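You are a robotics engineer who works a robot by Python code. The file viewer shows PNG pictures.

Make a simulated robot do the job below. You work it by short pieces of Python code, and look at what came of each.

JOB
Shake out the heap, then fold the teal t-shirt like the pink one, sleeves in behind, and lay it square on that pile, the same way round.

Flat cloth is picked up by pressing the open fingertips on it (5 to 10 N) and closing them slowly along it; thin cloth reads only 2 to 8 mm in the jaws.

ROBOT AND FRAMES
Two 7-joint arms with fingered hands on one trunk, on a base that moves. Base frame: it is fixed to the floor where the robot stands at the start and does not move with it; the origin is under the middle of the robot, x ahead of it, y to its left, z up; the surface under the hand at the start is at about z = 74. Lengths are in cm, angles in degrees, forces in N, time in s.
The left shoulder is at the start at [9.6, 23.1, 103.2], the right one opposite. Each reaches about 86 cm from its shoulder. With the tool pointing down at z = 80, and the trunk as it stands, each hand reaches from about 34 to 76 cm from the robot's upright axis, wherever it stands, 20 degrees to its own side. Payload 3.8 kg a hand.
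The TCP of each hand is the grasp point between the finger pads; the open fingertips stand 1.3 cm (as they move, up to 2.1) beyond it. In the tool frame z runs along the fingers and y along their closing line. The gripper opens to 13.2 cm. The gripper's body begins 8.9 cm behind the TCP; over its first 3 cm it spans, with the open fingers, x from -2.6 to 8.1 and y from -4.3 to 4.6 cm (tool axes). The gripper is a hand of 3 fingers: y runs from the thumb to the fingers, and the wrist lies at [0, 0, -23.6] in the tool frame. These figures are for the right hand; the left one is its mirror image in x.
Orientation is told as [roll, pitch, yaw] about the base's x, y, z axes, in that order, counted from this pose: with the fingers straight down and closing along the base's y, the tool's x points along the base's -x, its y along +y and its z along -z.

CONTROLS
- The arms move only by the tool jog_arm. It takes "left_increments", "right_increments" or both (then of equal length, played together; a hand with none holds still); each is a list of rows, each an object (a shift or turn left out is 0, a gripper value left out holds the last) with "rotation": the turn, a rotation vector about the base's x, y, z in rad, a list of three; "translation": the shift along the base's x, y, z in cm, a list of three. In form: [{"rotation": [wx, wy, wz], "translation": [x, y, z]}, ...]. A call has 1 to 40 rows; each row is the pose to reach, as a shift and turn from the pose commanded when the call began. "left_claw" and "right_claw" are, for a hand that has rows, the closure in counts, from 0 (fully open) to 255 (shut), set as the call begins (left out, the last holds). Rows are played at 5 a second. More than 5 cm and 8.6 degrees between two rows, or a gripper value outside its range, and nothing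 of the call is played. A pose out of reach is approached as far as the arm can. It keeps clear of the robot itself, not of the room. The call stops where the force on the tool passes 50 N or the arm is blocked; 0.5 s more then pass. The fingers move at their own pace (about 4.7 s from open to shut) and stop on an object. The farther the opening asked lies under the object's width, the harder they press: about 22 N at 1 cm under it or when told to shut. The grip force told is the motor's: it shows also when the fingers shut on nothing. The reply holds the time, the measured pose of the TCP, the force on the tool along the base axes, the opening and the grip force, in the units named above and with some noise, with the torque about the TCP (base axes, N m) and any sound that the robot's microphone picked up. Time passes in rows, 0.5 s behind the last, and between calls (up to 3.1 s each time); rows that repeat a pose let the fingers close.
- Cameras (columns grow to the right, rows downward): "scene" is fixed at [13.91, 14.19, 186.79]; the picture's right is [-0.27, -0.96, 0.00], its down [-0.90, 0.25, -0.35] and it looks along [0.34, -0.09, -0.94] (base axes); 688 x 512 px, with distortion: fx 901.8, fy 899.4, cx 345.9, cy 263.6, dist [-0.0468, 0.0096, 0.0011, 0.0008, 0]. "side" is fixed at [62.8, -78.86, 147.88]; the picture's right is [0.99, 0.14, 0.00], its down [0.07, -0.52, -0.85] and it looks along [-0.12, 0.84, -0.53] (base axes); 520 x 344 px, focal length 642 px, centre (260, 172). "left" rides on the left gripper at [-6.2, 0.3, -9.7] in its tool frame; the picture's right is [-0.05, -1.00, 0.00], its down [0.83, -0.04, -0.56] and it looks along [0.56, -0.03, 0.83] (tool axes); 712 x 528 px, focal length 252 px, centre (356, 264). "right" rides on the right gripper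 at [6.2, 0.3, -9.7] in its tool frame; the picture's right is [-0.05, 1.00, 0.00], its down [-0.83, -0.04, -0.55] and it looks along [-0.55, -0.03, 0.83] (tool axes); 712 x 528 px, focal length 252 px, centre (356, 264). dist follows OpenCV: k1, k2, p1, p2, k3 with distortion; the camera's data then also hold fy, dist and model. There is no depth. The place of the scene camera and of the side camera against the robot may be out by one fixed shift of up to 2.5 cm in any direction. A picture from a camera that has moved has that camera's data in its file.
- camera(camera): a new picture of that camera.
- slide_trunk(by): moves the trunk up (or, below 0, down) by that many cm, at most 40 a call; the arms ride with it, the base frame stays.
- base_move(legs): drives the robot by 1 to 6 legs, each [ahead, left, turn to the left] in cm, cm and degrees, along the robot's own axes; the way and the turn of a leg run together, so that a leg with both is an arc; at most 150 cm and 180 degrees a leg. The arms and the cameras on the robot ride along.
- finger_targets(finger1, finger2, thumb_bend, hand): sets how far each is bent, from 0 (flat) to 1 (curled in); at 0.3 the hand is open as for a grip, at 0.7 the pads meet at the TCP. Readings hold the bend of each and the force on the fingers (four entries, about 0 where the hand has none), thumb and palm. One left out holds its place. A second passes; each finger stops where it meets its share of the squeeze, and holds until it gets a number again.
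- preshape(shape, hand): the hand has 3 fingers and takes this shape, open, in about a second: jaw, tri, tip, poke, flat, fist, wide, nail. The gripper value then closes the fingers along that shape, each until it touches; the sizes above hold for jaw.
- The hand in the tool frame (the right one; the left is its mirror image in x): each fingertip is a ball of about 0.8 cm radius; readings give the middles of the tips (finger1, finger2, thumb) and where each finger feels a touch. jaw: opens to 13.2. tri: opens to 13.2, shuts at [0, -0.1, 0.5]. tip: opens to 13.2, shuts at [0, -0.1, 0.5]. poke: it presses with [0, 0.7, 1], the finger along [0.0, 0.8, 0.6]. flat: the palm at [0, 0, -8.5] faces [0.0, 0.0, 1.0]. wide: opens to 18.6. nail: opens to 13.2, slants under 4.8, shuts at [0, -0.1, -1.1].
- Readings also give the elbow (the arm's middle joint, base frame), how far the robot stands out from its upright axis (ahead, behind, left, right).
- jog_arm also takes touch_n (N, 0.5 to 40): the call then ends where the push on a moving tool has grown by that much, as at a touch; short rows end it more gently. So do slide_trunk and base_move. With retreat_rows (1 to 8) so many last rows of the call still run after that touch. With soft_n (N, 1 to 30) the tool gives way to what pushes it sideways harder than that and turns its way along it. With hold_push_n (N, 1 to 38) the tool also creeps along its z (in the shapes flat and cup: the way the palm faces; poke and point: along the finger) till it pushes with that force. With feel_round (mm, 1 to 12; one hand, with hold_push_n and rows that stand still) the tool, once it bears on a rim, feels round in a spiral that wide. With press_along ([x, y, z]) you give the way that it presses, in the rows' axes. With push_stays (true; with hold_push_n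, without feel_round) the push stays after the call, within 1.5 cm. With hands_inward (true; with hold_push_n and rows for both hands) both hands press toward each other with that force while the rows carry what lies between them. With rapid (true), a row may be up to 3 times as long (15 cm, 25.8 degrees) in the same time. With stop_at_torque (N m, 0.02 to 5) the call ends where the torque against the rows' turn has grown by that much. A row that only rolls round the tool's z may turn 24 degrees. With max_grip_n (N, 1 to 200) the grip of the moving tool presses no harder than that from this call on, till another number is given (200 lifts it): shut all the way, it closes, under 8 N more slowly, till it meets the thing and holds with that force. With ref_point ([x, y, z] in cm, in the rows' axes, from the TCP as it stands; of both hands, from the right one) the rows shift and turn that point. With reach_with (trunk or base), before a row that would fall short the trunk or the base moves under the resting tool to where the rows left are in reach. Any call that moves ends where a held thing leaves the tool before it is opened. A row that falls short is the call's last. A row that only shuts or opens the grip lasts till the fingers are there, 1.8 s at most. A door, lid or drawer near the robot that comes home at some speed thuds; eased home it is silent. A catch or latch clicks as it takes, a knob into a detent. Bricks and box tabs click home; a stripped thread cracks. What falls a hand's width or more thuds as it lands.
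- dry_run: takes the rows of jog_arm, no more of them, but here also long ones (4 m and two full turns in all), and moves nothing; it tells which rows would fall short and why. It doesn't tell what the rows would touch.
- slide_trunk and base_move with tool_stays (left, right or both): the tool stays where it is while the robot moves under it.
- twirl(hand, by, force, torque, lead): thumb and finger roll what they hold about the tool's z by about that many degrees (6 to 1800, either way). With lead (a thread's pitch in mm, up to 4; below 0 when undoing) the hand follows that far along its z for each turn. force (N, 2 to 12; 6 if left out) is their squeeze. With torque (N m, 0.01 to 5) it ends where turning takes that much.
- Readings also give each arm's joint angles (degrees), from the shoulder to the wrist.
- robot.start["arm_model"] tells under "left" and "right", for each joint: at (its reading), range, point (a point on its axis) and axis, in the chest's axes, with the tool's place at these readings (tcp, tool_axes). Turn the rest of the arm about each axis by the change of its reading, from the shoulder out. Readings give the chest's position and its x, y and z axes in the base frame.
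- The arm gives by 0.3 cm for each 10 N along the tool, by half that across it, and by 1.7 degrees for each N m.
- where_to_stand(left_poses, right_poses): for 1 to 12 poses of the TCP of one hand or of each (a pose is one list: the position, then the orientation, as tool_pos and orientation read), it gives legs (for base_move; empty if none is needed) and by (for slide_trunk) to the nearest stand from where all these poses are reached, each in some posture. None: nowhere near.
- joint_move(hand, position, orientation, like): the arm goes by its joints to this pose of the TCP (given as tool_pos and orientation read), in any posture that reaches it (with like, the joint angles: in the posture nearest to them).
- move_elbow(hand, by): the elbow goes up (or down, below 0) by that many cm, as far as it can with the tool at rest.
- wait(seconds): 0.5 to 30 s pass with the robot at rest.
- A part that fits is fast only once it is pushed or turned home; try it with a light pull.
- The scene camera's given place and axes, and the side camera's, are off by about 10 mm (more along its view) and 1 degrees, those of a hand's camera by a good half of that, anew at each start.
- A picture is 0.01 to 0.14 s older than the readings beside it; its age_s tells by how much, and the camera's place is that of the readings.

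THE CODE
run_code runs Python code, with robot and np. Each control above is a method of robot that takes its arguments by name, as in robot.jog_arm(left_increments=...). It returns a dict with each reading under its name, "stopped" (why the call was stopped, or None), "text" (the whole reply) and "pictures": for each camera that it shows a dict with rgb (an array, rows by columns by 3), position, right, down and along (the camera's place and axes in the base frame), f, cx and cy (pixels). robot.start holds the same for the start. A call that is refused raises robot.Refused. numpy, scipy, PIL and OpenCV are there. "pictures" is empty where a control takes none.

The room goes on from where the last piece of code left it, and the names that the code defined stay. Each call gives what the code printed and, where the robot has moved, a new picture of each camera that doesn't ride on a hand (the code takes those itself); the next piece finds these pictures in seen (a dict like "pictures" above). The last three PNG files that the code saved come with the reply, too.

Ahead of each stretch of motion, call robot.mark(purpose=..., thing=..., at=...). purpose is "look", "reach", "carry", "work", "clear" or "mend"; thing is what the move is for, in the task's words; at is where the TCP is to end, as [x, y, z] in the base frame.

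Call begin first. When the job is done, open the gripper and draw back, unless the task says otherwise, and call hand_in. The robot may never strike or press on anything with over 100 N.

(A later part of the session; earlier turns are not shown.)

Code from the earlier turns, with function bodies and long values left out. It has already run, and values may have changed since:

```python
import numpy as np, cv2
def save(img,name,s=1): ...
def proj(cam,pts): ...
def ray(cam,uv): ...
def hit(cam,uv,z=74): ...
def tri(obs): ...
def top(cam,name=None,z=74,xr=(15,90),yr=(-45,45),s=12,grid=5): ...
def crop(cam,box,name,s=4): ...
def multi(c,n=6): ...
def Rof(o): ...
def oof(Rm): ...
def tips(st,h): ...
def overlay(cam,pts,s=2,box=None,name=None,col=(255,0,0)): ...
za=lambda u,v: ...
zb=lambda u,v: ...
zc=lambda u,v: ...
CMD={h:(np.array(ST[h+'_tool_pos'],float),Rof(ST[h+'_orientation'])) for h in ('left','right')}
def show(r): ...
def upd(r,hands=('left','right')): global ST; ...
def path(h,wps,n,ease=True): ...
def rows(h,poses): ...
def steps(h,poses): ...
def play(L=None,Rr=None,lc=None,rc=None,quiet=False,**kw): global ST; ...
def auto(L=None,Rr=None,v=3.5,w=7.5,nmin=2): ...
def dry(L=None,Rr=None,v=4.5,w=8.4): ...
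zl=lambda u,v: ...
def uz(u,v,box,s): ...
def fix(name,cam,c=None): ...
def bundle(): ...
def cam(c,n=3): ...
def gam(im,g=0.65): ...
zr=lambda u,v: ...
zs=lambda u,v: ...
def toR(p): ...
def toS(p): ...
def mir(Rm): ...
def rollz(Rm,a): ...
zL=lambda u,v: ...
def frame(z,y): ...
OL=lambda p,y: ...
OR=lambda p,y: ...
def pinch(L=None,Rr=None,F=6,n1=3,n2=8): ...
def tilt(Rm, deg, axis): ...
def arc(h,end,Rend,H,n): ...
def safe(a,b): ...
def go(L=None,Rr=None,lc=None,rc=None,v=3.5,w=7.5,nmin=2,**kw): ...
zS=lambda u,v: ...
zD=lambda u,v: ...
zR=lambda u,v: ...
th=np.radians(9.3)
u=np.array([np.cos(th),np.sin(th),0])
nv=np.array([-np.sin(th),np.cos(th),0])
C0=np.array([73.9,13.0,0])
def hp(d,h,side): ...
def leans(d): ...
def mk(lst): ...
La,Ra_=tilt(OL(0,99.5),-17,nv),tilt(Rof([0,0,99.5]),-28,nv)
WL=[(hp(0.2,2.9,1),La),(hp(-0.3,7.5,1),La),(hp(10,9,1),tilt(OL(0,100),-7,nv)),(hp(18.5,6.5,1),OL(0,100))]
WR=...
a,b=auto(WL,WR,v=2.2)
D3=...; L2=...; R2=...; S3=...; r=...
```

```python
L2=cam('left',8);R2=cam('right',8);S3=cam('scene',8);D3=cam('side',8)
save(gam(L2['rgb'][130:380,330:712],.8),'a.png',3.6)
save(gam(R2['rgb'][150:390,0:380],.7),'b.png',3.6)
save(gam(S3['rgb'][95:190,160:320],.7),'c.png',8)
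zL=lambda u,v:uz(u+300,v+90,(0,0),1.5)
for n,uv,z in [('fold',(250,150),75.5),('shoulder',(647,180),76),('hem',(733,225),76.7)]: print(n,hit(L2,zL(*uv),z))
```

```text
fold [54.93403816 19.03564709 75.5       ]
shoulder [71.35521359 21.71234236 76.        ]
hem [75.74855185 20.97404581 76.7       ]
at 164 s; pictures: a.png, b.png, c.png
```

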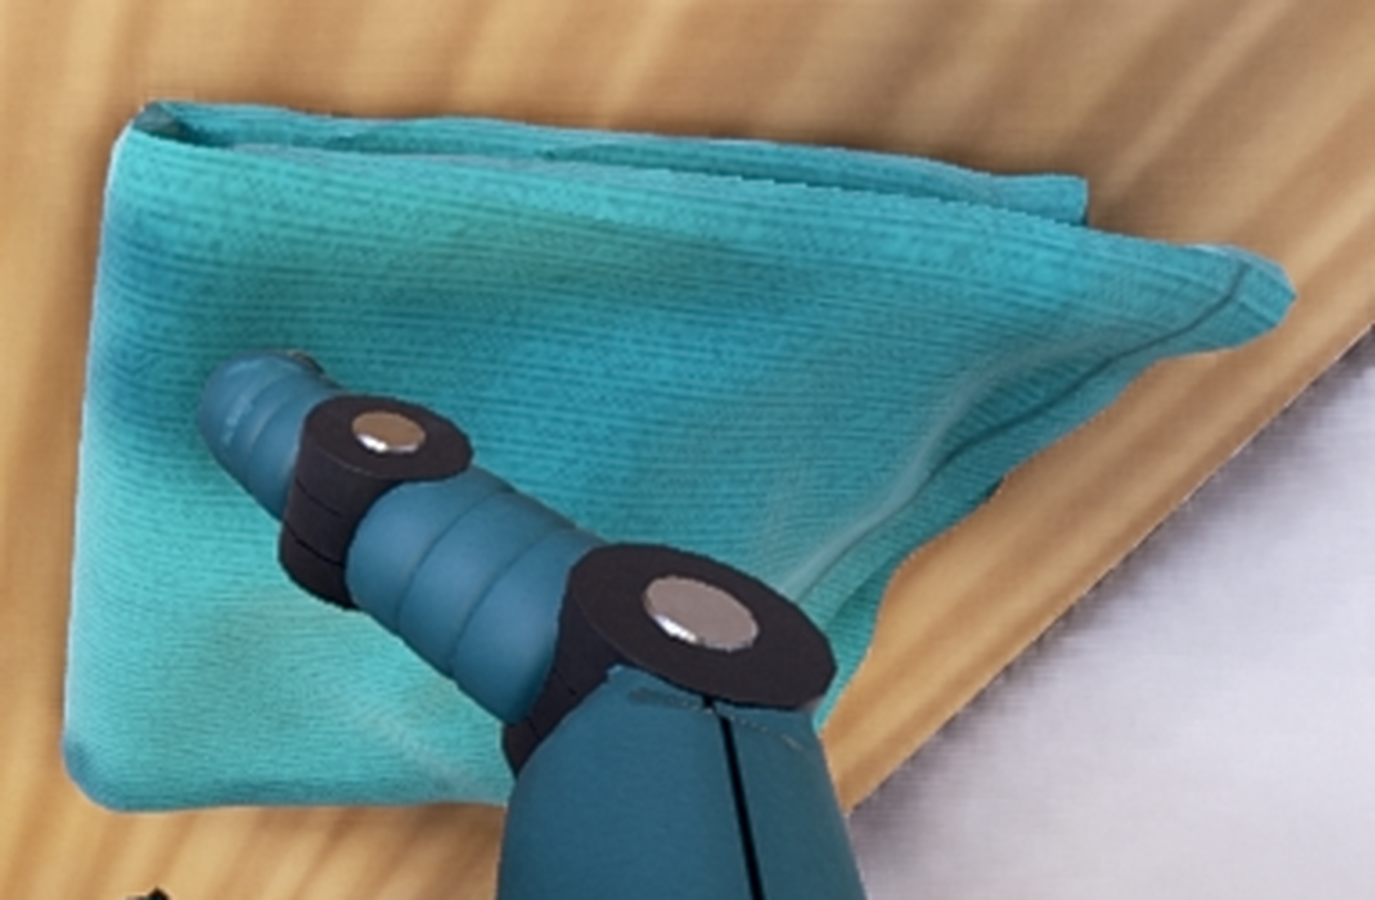

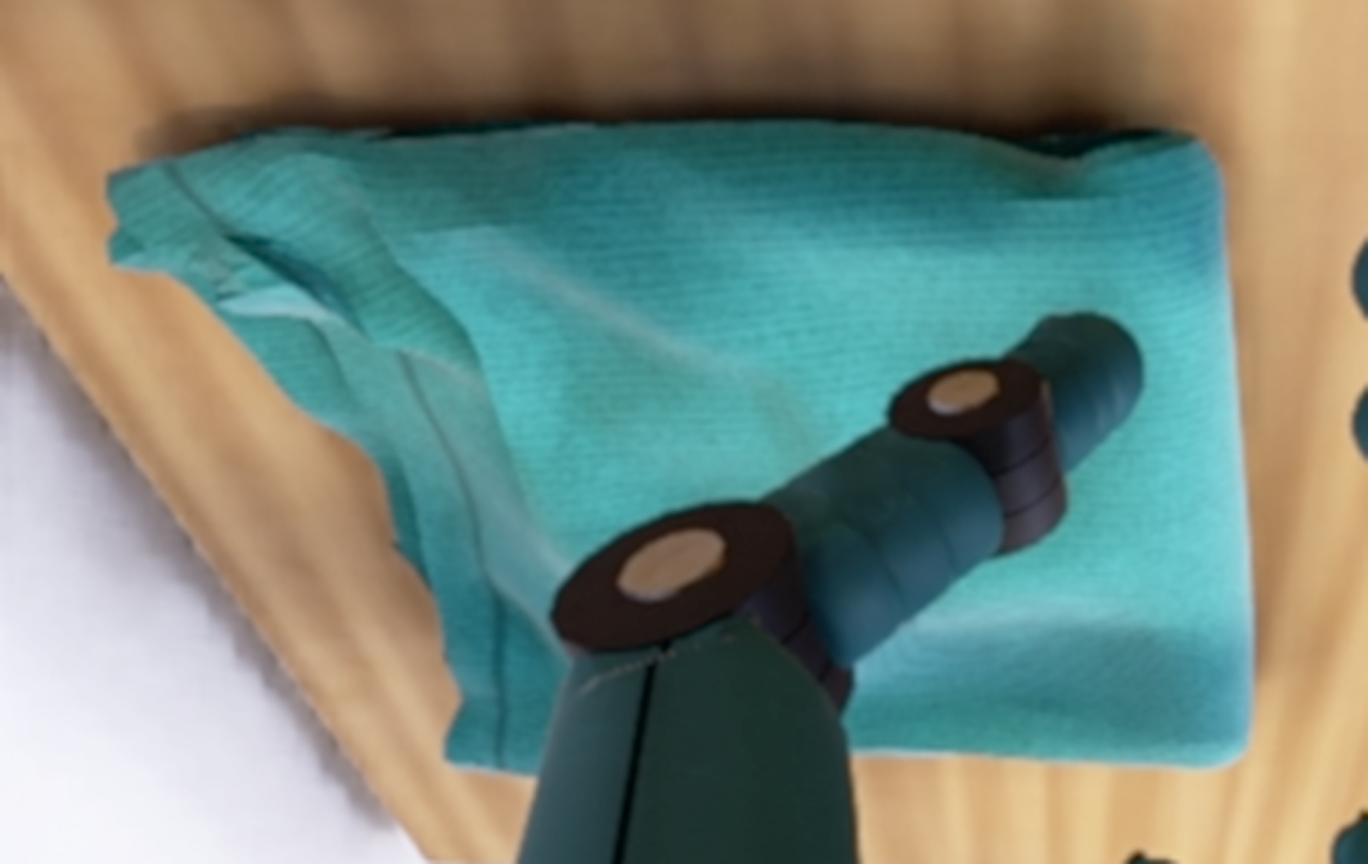

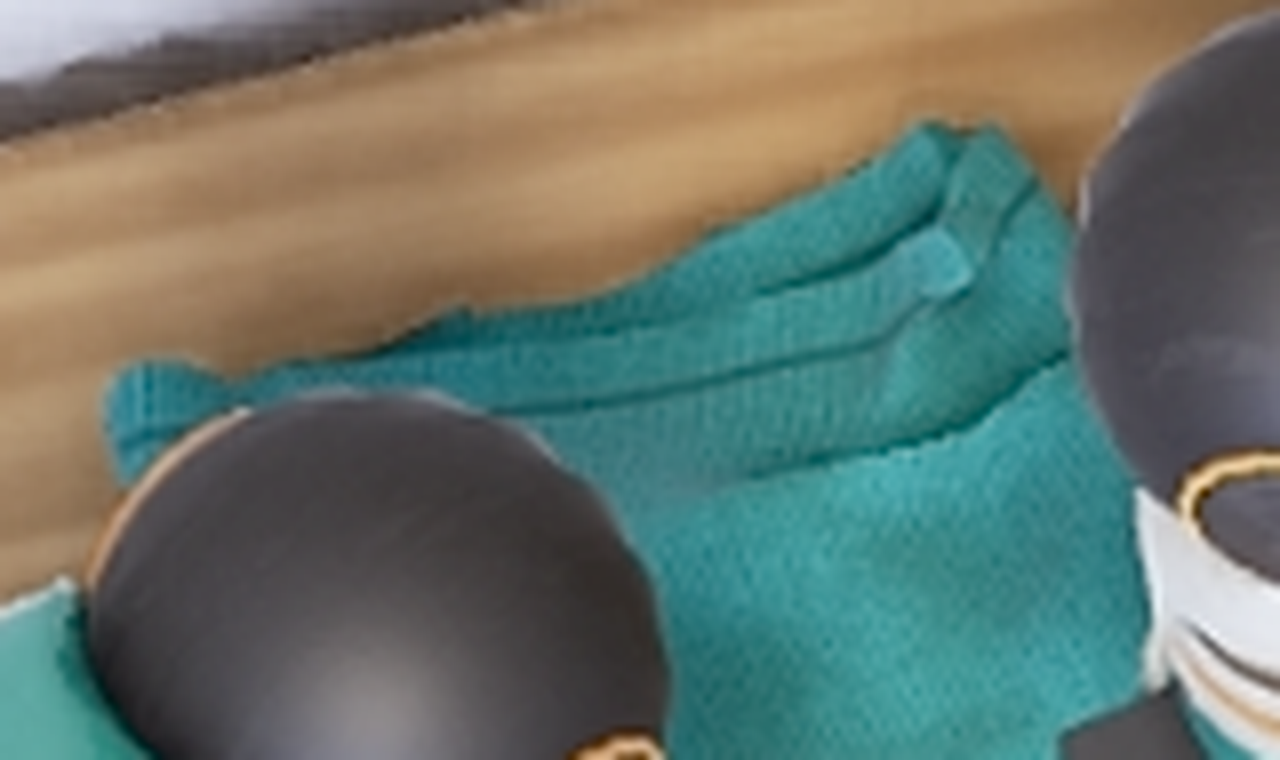

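```python
zL=lambda u,v:uz(u,v,(330,130),3.6); zR=lambda u,v:uz(u,v,(0,150),3.6); zD=lambda u,v:uz(u,v,(230,130),4.5)
print('left loop top',tri([(L2,zL(150,137)),(R2,zR(1228,765)),(D3,zD(268,397))]))
print('right loop top',tri([(R2,zR(1190,150)),(L2,zL(105,805)),(D3,zD(305,662))]))
print('left hem',tri([(L2,zL(1295,293)),(R2,zR(447,758))]),tri([(L2,zL(1295,293)),(D3,zD(775,400))]))
print('left shoulder',hit(L2,zL(1087,180),75.8))
print('right hem',tri([(R2,zR(108,178)),(S3,uz(995,125,(160,95),8))]))
# plane sweep between the two hand cameras
def gray(c): 
    g=cv2.cvtColor(c['rgb'],cv2.COLOR_RGB2GRAY).astype(np.float32); return g
for z in (76.0,76.6,77.2):
    pass
ims=[top(c,None,z=76.4,xr=(50,66),yr=(-2,22),s=28,grid=2) for c in (L2,R2)]
save(np.vstack(ims),'a.png')
```

```text
left loop top (array([55.36391351, 18.84533938, 76.39094631]), [0.12452493063423378, 0.530875757681127, 0.47089873939327764])
right loop top (array([58.22536769,  2.16081296, 76.48528447]), [0.4090466434070745, 0.26947075066533654, 0.23377032005375833])
left hem (array([76.30890558, 20.92771627, 76.73121329]), [0.2676344735483601, 0.26763447354834324]) (array([76.13967548, 20.86667758, 76.43295753]), [0.08440732783389959, 0.08440732783389118])
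left shoulder [71.59595232 21.72380684 75.8       ]
right hem (array([77.143081  ,  5.18254103, 76.42220252]), [0.046957720304355514, 0.04695772030434918])
at 164 s; pictures: a.png
```

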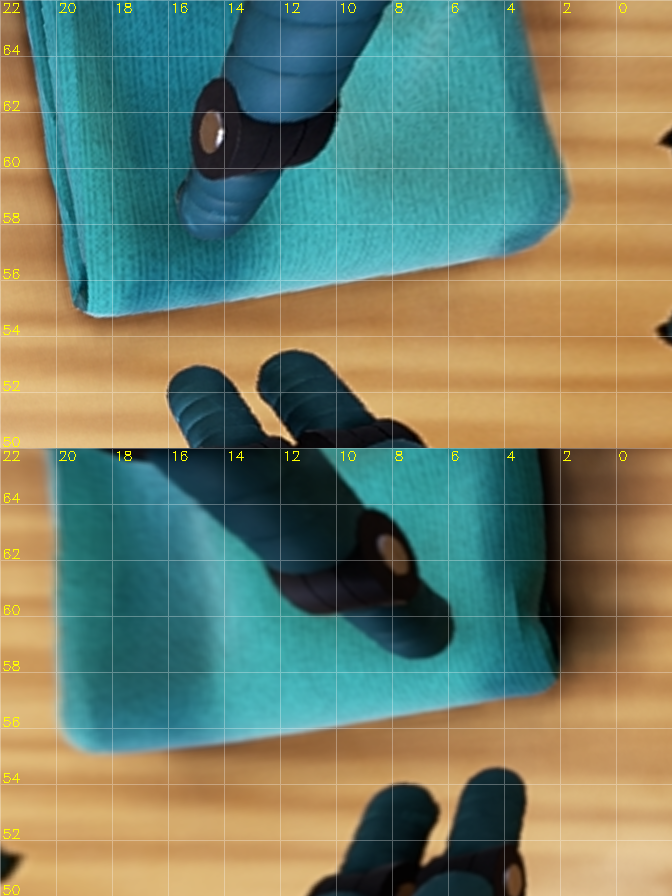

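```python
pl=np.array([55.4,16.6,77.2]);pr=np.array([57.3,4.3,77.55])
robot.mark(purpose='mend',thing='roll the half fold back so the hem ends at the shoulders',at=list(pl-3.6*u))
r=go([(pl,None)],[(pr,None)],v=1.8,quiet=True);print(r['left_contact_force'],r['right_contact_force'])
r=go([(pl-3.4*u,None)],[(pr-2.6*u,None)],v=0.7)
L2=cam('left',4);R2=cam('right',4);S3=cam('scene',4);D3=cam('side',4)
top(S3,'c.png',z=76.2,xr=(44,84),yr=(-10,30),s=22,grid=2)
save(np.hstack([L2['rgb'][60:460,250:712],R2['rgb'][60:460,0:462]]),'a.png',1.6);save(gam(D3['rgb'][130:330,230:430],.7),'b.png',4.5)
```

```text
[0.4, -0.2, 0.3] [-0.2, 0.4, 0.6]
t=166.9 stopped=None
 left pos [52.0, 16.06, 77.05] ori [0.2, 0.0, 100.0] F [0.7, 0.0, 0.0] w 3.0 gf 0.1
    j [126.4, 65.5, -97.2, 104.4, -80.1, 73.1, 73.4] ff [0.1, 0.0, 0.1, 0.0, 0.1, 0.0]
 right pos [54.62, 3.85, 77.34] ori [0.2, 0.4, 99.9] F [-0.1, 0.2, 0.0] w 2.94 gf 0.0
    j [116.2, 30.0, -71.8, 76.3, -93.6, 92.1, 61.4] ff [0.0, 0.0, 0.0, 0.1, 0.1, 0.0]
 chest [5.29, -0.01, 101.49] base [-0.21, 0.04, -0.0]
at 167 s; pictures: scene, side, c.png, a.png, b.png
```

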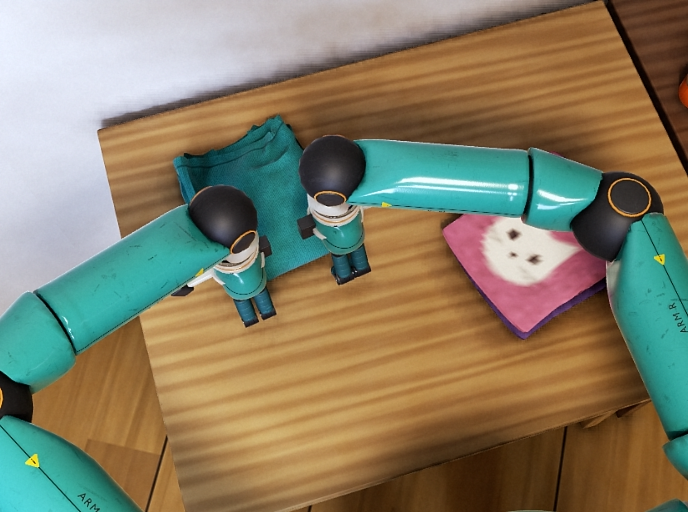

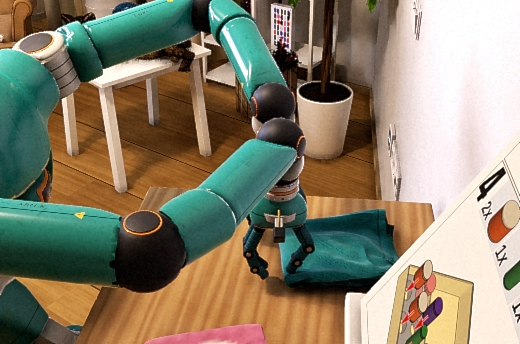

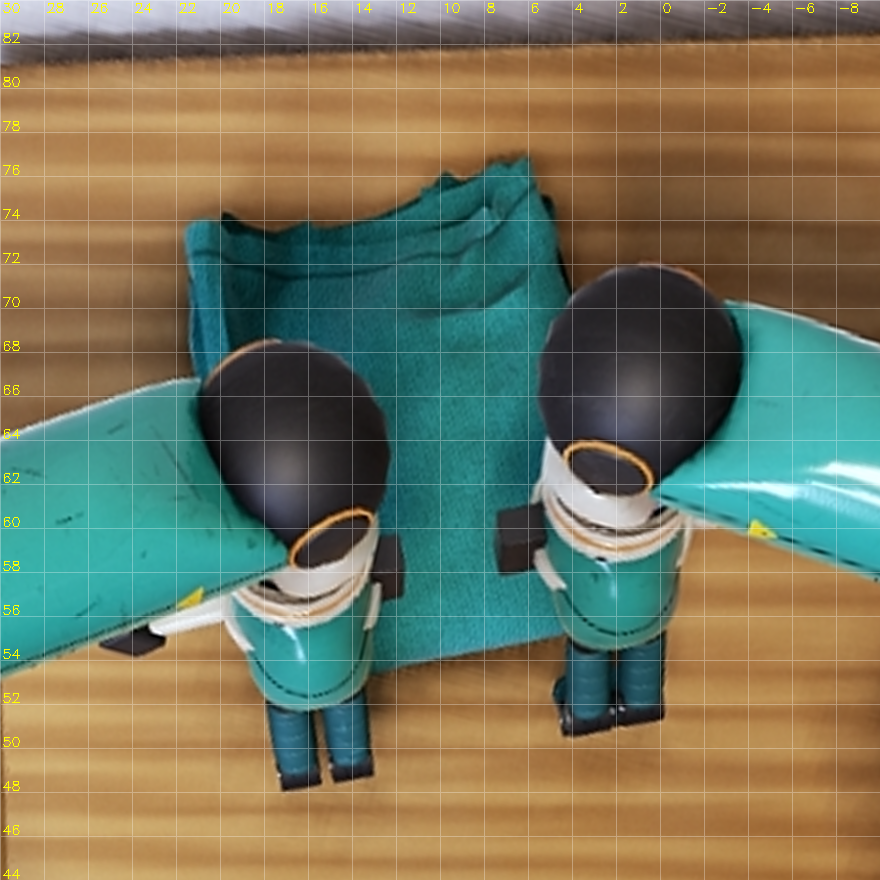

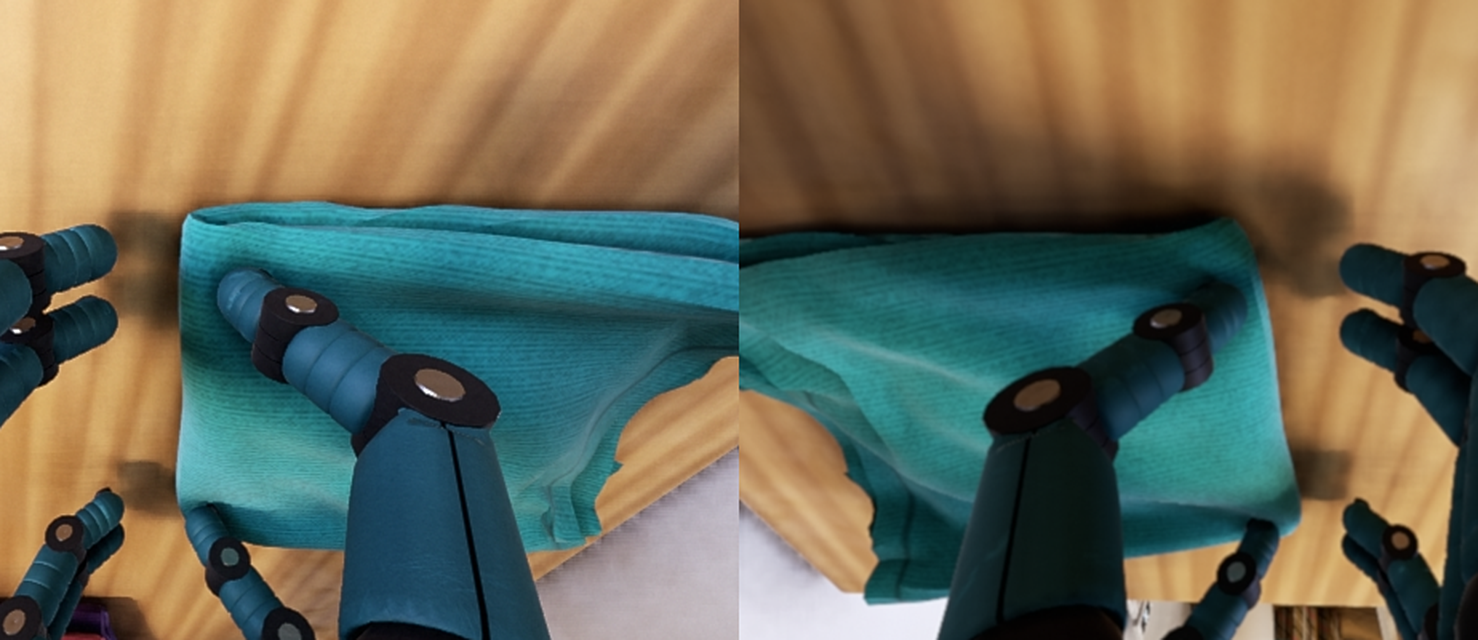

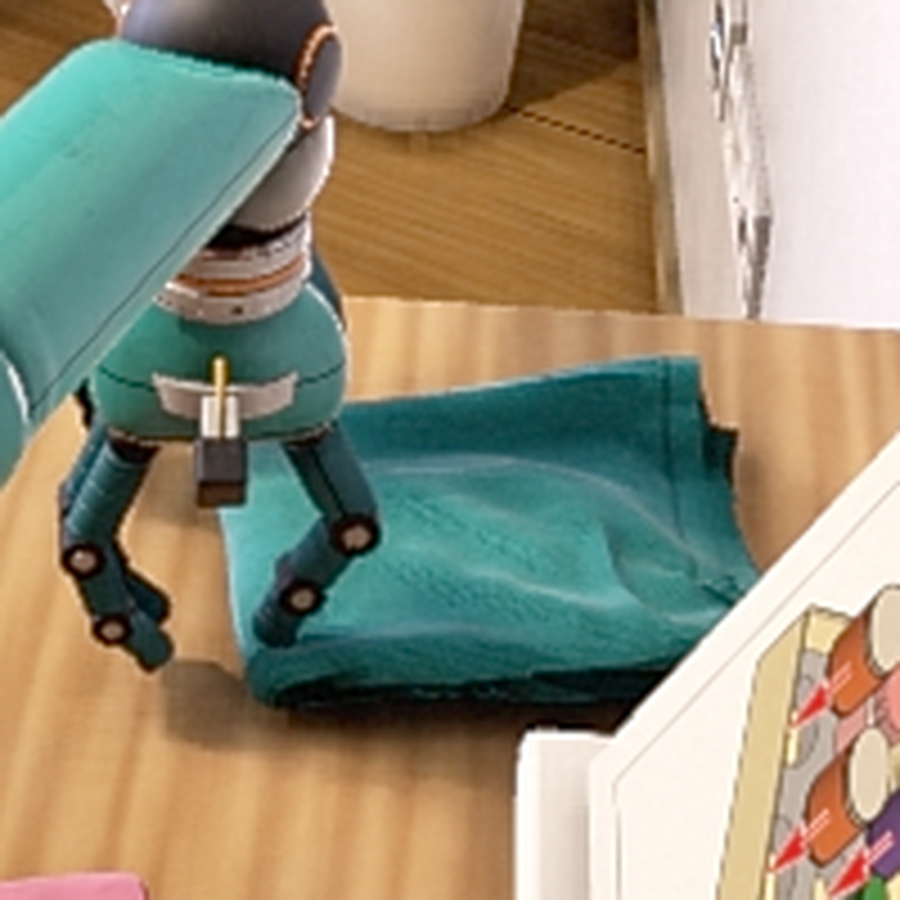

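```python
def hd(a): return np.array([np.cos(np.radians(a)),np.sin(np.radians(a)),0])
Z=np.array([0,0,1.])
HW=6.65
def pair(c,z,a,ll=0,lr=0,out=4):
    """c: middle, a: heading from the front face to the hem face; ll, lr: wrists lean toward heading a"""
    f=hd(a);n=hd(a+90);c=np.array([c[0],c[1],z],float)
    RL=tilt(tilt(Rof([0,0,a-90]),-out,f),ll,n); RR=tilt(tilt(Rof([0,0,a+90]),out,f),lr,n)
    return (c+HW*n,RL),(c-HW*n+0.35*Z,RR)
PF=np.array([46.05,-13.45,0]);w=hd(-68.8)
E=np.array([53.85,10.1,0])
seq=[pair(E+0.7*hd(11.5),75.4,11.5,out=2),pair(E+3*hd(11.5),88,13),pair(E+[2,-3,0],99,25,5,0),pair([54,-12,0],100,65,20,5),pair(PF+20.5*w,99,111.2,32,10),
     pair(PF+20.5*w,96,111.2,32,10),pair(PF+11*w,88.5,111.2,32,15),pair(PF+2.3*w,80,111.2,35,22)]
L=[(CMD['left'][0]+3*Z,None),(CMD['left'][0]+3*Z,Rof([0,0,10])),(seq[0][0][0]+4*Z,seq[0][0][1])]+[s[0] for s in seq]
Rr=[(CMD['right'][0]+3*Z,None)]*2+[(seq[0][1][0]+4*Z,seq[0][1][1])]+[s[1] for s in seq]
def lst(h,W):
    out=[];Rm=CMD[h][1]
    for p,o in W:
        Rm=Rm if o is None else o; out.append((np.array(p),Rm))
    return out
d=robot.dry_run(left_increments=rows('left',lst('left',L)),right_increments=rows('right',lst('right',Rr)));print(d['text'])
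for s in seq: print(s[0][0].round(1),(s[0][0]-23.6*s[0][1][:,2]).round(1),s[1][0].round(1),(s[1][0]-23.6*s[1][1][:,2]).round(1))
```

```text
every row is in reach
left fingertips at the last pose, as now bent (base frame): [[41.2, -16.1, 78.3], [39.0, -17.0, 78.1], [41.5, -20.0, 80.9]]
right fingertips at the last pose, as now bent (base frame): [[54.9, -14.9, 80.4], [52.7, -15.7, 80.6], [52.3, -11.4, 78.9]]
[53.2 16.8 75.4] [53.  17.6 99. ] [55.9  3.7 75.8] [56.   2.9 99.3]
[55.3 17.2 88. ] [ 54.9  18.8 111.5] [58.3  4.2 88.4] [ 58.7   2.6 111.9]
[53.  13.1 99. ] [ 54.2  15.5 122.5] [58.7  1.1 99.4] [ 59.4  -0.4 122.9]
[ 48.   -9.2 100. ] [ 49.9  -1.2 122.1] [ 60.  -14.8 100.4] [ 62.4 -13.6 123.8]
[ 47.3 -35.   99. ] [ 41.2 -23.9 119. ] [ 59.7 -30.2  99.4] [ 59.7 -25.8 122.5]
[ 47.3 -35.   96. ] [ 41.2 -23.9 116. ] [ 59.7 -30.2  96.4] [ 59.7 -25.8 119.5]
[ 43.8 -26.1  88.5] [ 37.8 -15.1 108.5] [ 56.2 -21.3  88.8] [ 55.6 -15.  111.6]
[ 40.7 -18.   80. ] [34.3 -6.  99.3] [ 53.1 -13.2  80.4] [ 51.4  -4.4 102.2]
at 167 s; pictures: scene, side
```

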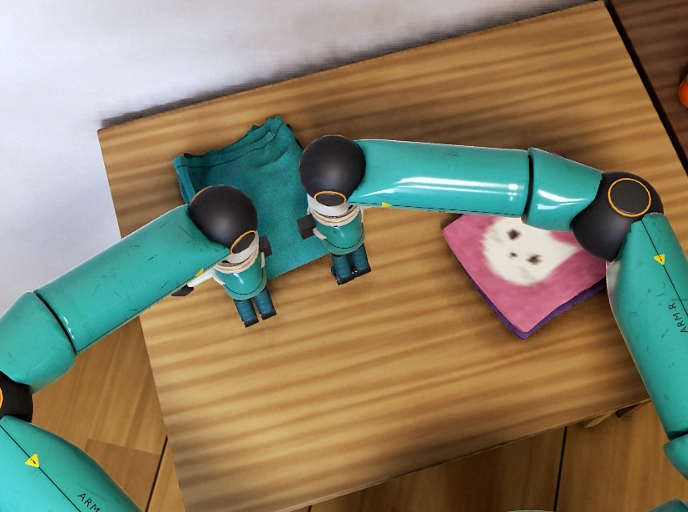

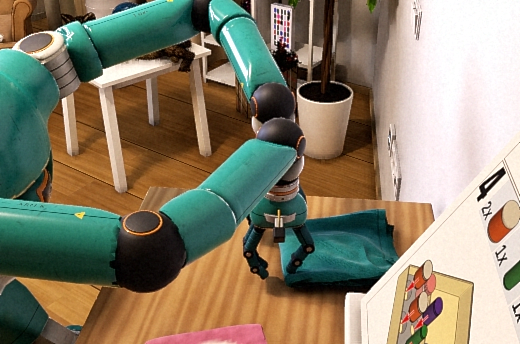

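```python
g=pair(E+0.7*hd(11.5),80.3,11.5,out=3.5)
pl,pr=CMD['left'][0].copy(),CMD['right'][0].copy()
robot.mark(purpose='reach',thing='folded edge of the teal t-shirt',at=list(g[0][0]))
WL=[(pl+[0,0.2,3.3],OL(0,92)),(pl+[0.5,1.2,3.8],OL(0,5)),g[0]]
WR=[(pr+[0,0,3],None),g[1]]
a,b=auto(WL,None,v=3,w=8.4); n=len(a)
b=path('right',WR,5); b=b+[b[-1]]*(n-5)
if safe(a,b):
    r=play(a,b,lc=186,rc=186)
    L2=cam('left',4);R2=cam('right',4);S3=cam('scene',4);D3=cam('side',4)
    top(S3,'c.png',z=76.2,xr=(44,84),yr=(-10,30),s=22,grid=2)
    ims=[top(c,None,z=75.6,xr=(46,64),yr=(-2,22),s=28,grid=2) for c in (L2,R2)]
    save(np.vstack(ims),'a.png');save(gam(D3['rgb'][130:330,230:430],.7),'b.png',4.5)
```

```text
t=173.0 stopped=None
 left pos [53.16, 16.81, 80.14] ori [0.2, -3.6, -78.4] F [0.2, -0.1, 0.1] w 3.57 gf 0.1
    j [120.1, 69.0, -84.3, 103.5, -80.8, 79.0, -108.1] ff [0.0, 0.0, 0.0, 0.1, 0.1, 0.0]
 right pos [55.79, 3.71, 80.45] ori [0.1, -2.9, 101.5] F [0.0, 0.1, 0.4] w 3.67 gf 0.1
    j [117.6, 31.7, -69.0, 74.7, -91.1, 92.7, 57.0] ff [0.1, 0.1, 0.0, 0.1, 0.0, 0.1]
 chest [5.28, -0.01, 101.53] base [-0.21, 0.04, -0.0]
at 173 s; pictures: scene, side, c.png, a.png, b.png
```

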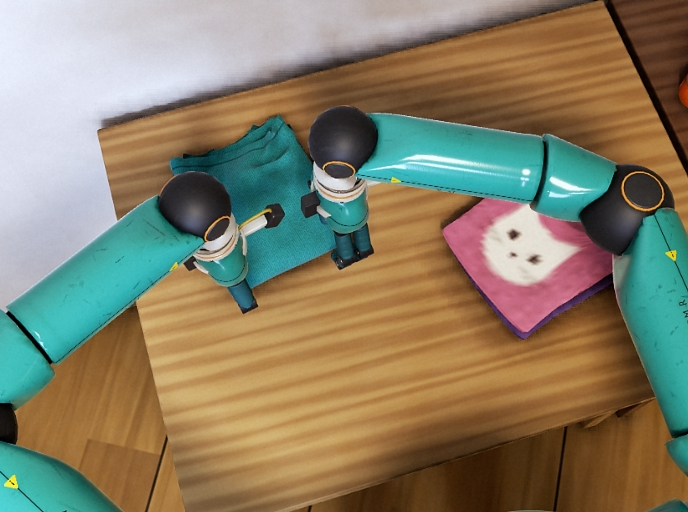

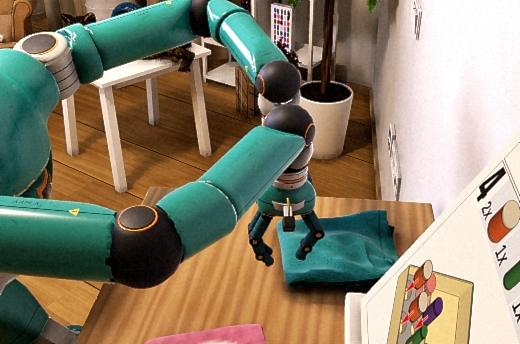

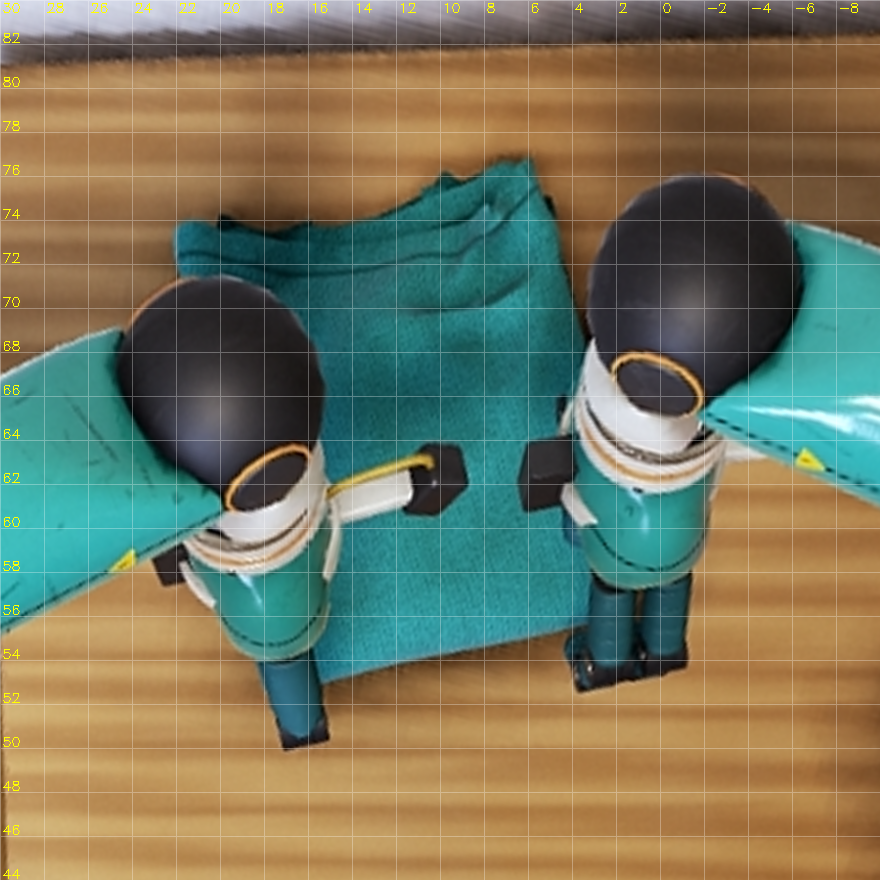

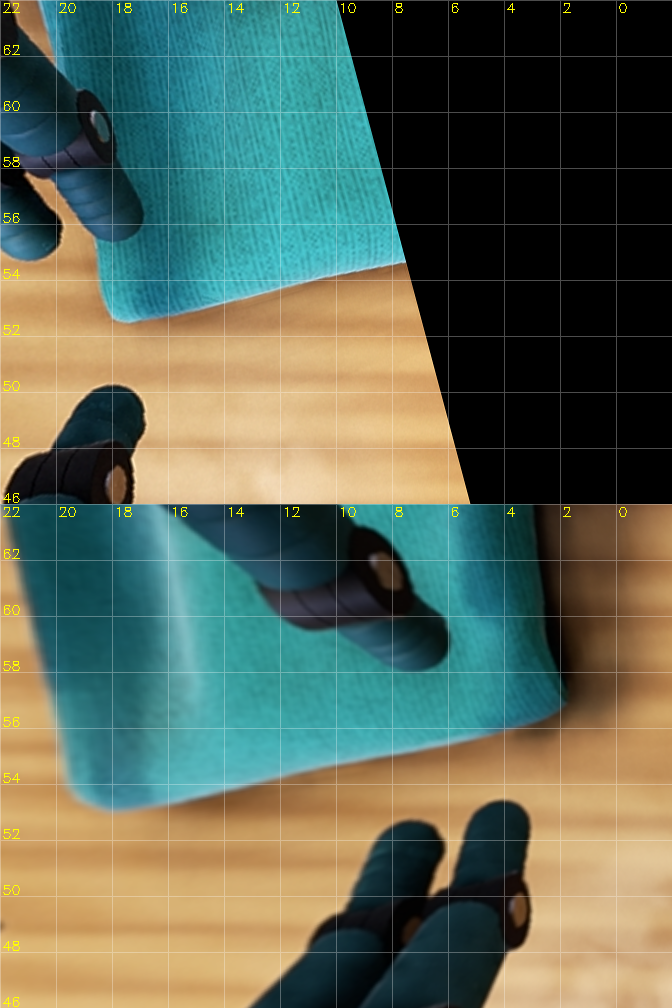

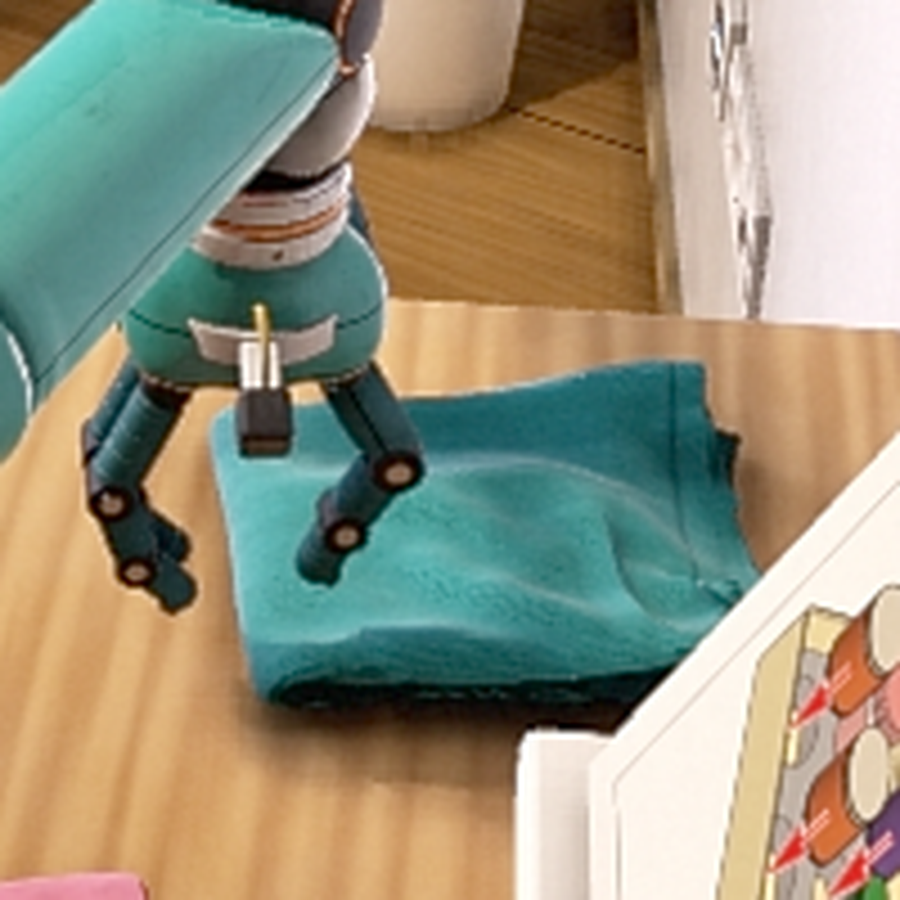

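```python
robot.mark(purpose='reach',thing='folded edge of the teal t-shirt',at=[53.4,16.4,75.6])
r=go([([53.45,16.4,75.9],None)],[([56.5,4.2,76.2],None)],v=1.8,quiet=True)
print(r['left_contact_force'],r['right_contact_force'])
r=pinch(1,1,F=7,n1=3,n2=8)
L2=cam('left');R2=cam('right');D3=cam('side',4)
save(np.hstack([L2['rgb'][60:400,160:560],R2['rgb'][60:400,160:560]]),'a.png',1.9)
S3=cam('scene',4);top(S3,'c.png',z=76.2,xr=(44,84),yr=(-10,30),s=22,grid=2)
save(gam(D3['rgb'][130:330,230:430],.7),'b.png',4.5)
```

```text
[-0.1, 0.2, 2.2] [0.2, -1.5, 5.4]
pressed [([53.37, 16.39, 75.8], [-0.3, 0.9, 6.0]), ([56.48, 4.17, 76.26], [-0.3, -1.4, 6.5])]
shut [([53.5, 16.39, 75.75], [1.7, 0.4, 6.6], 0.11, [[-1.21, 0.96, 0.52], [1.23, 1.04, 0.5], [0.04, -0.6, 0.44]]), ([56.41, 4.28, 76.21], [-2.0, 0.8, 7.6], 0.55, [[1.22, 0.2, 0.47], [-1.16, 0.14, 0.52], [0.03, -1.38, 0.19]])]
at 179 s; pictures: scene, side, a.png, c.png, b.png
```

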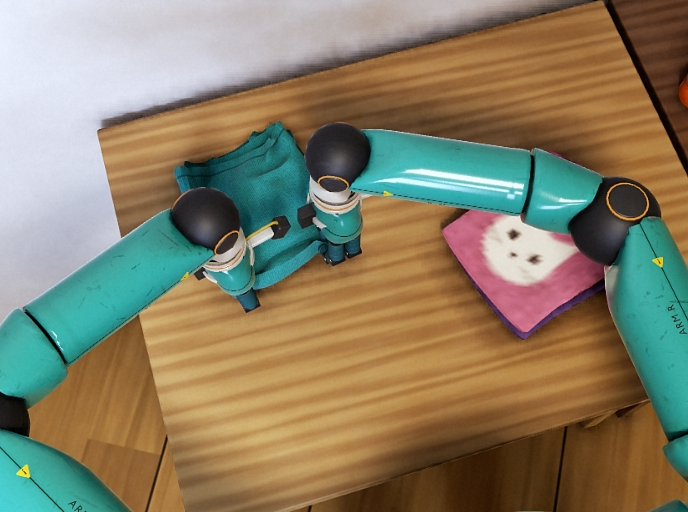

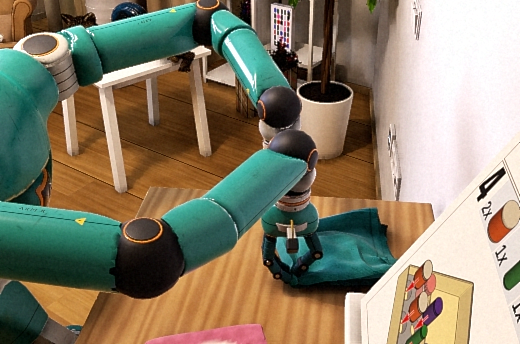

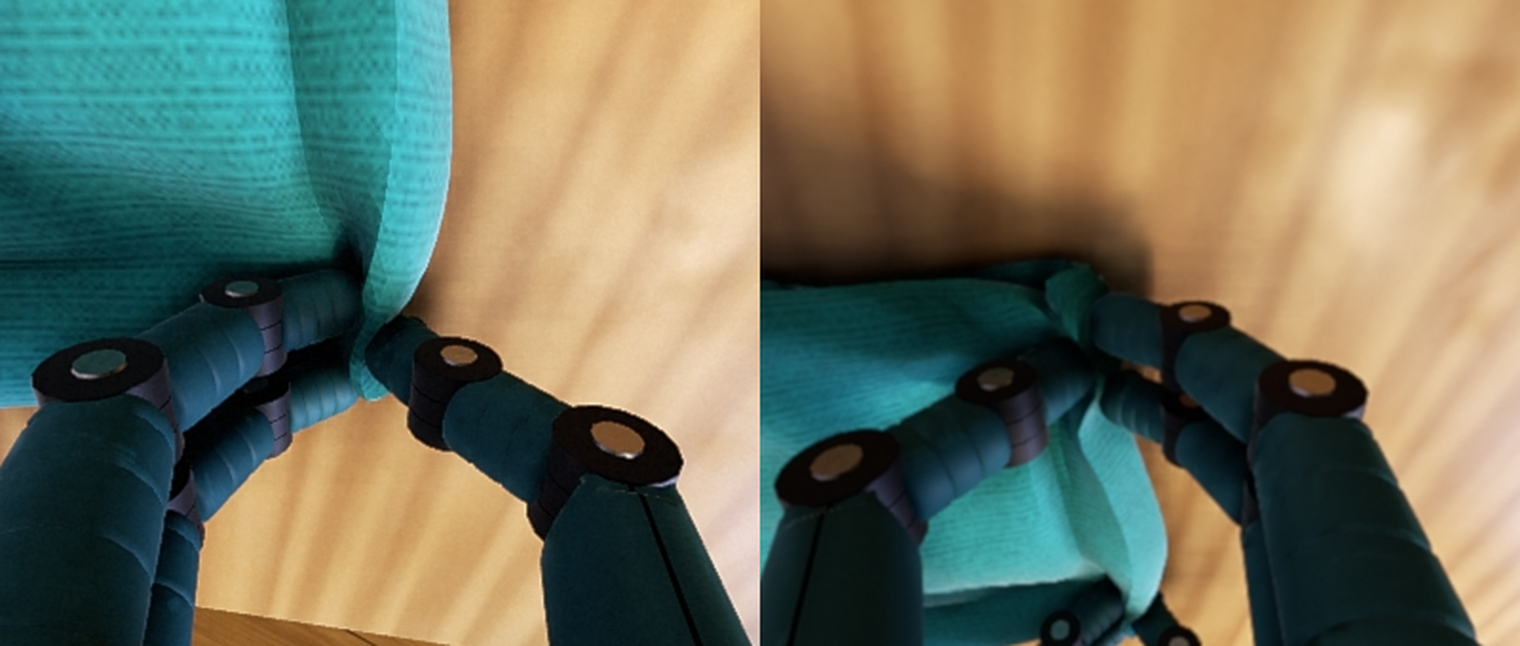

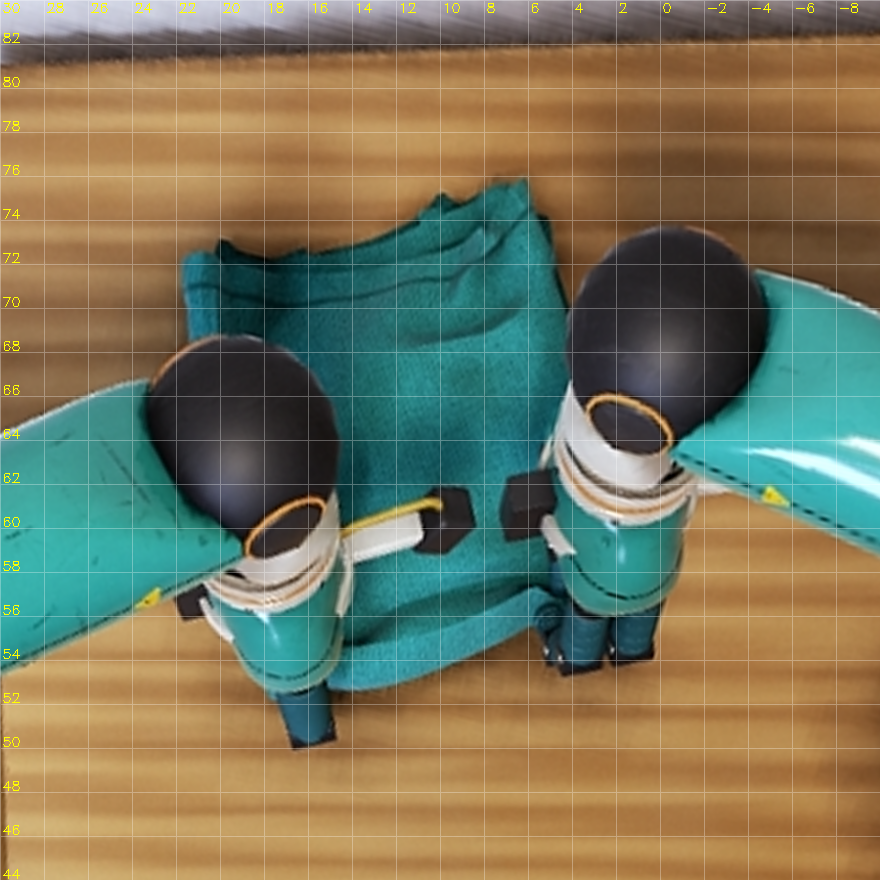

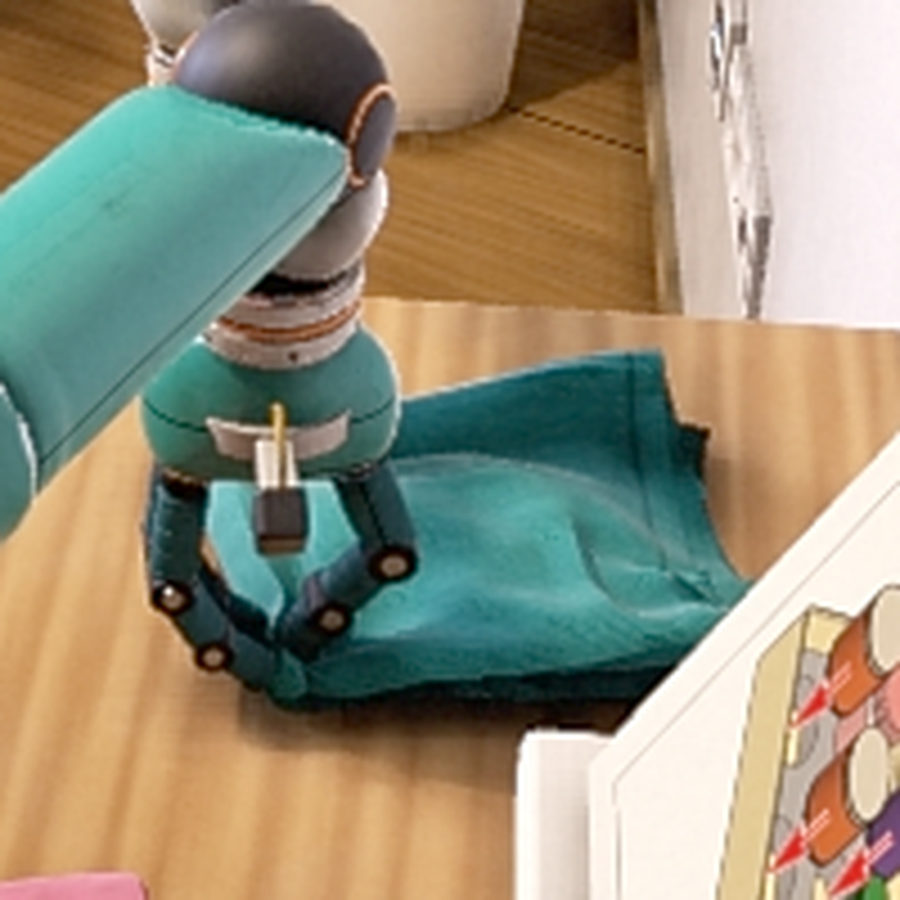

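```python
HW=6.28
E2=np.array([54.95,10.33,0])
seq=[pair(E2+2.5*hd(12),82,13,out=4),pair(E2+5*hd(12),91,13,3,0,out=4.5),pair(E2+3*hd(12)+[0,-2,0],100,18,7,0,out=5)]
robot.mark(purpose='carry',thing='folded teal t-shirt to the pile',at=list(seq[-1][0][0]))
r=go([s[0] for s in seq],[s[1] for s in seq],v=2.2)
L2=cam('left');R2=cam('right');D3=cam('side',4)
save(np.hstack([L2['rgb'][60:460,160:560],R2['rgb'][60:460,160:560]]),'a.png',1.8)
S3=cam('scene',4);save(gam(S3['rgb'][40:320,160:460],.8),'c.png',3.3)
save(gam(D3['rgb'][90:310,210:410],.7),'b.png',4.5)
```

```text
t=182.8 stopped=None
 left pos [55.9, 14.85, 99.64] ori [-7.3, -4.8, -71.5] F [0.8, -0.9, -0.5] w 0.04 gf 22.2
    j [138.0, 61.0, -79.4, 75.8, -62.8, 102.8, -112.2] ff [0.0, 0.1, 0.0, 0.1, 0.0, 0.0]
 right pos [59.81, 2.81, 100.02] ori [0.3, -5.0, 107.8] F [-0.3, 1.1, -0.2] w 0.46 gf 22.3
    j [137.8, 26.1, -63.5, 43.1, -83.5, 109.0, 33.4] ff [0.0, 0.0, 0.0, 0.1, 0.0, 0.1]
 chest [5.29, -0.02, 101.57] base [-0.21, 0.04, -0.0]
at 184 s; pictures: scene, side, a.png, c.png, b.png
```

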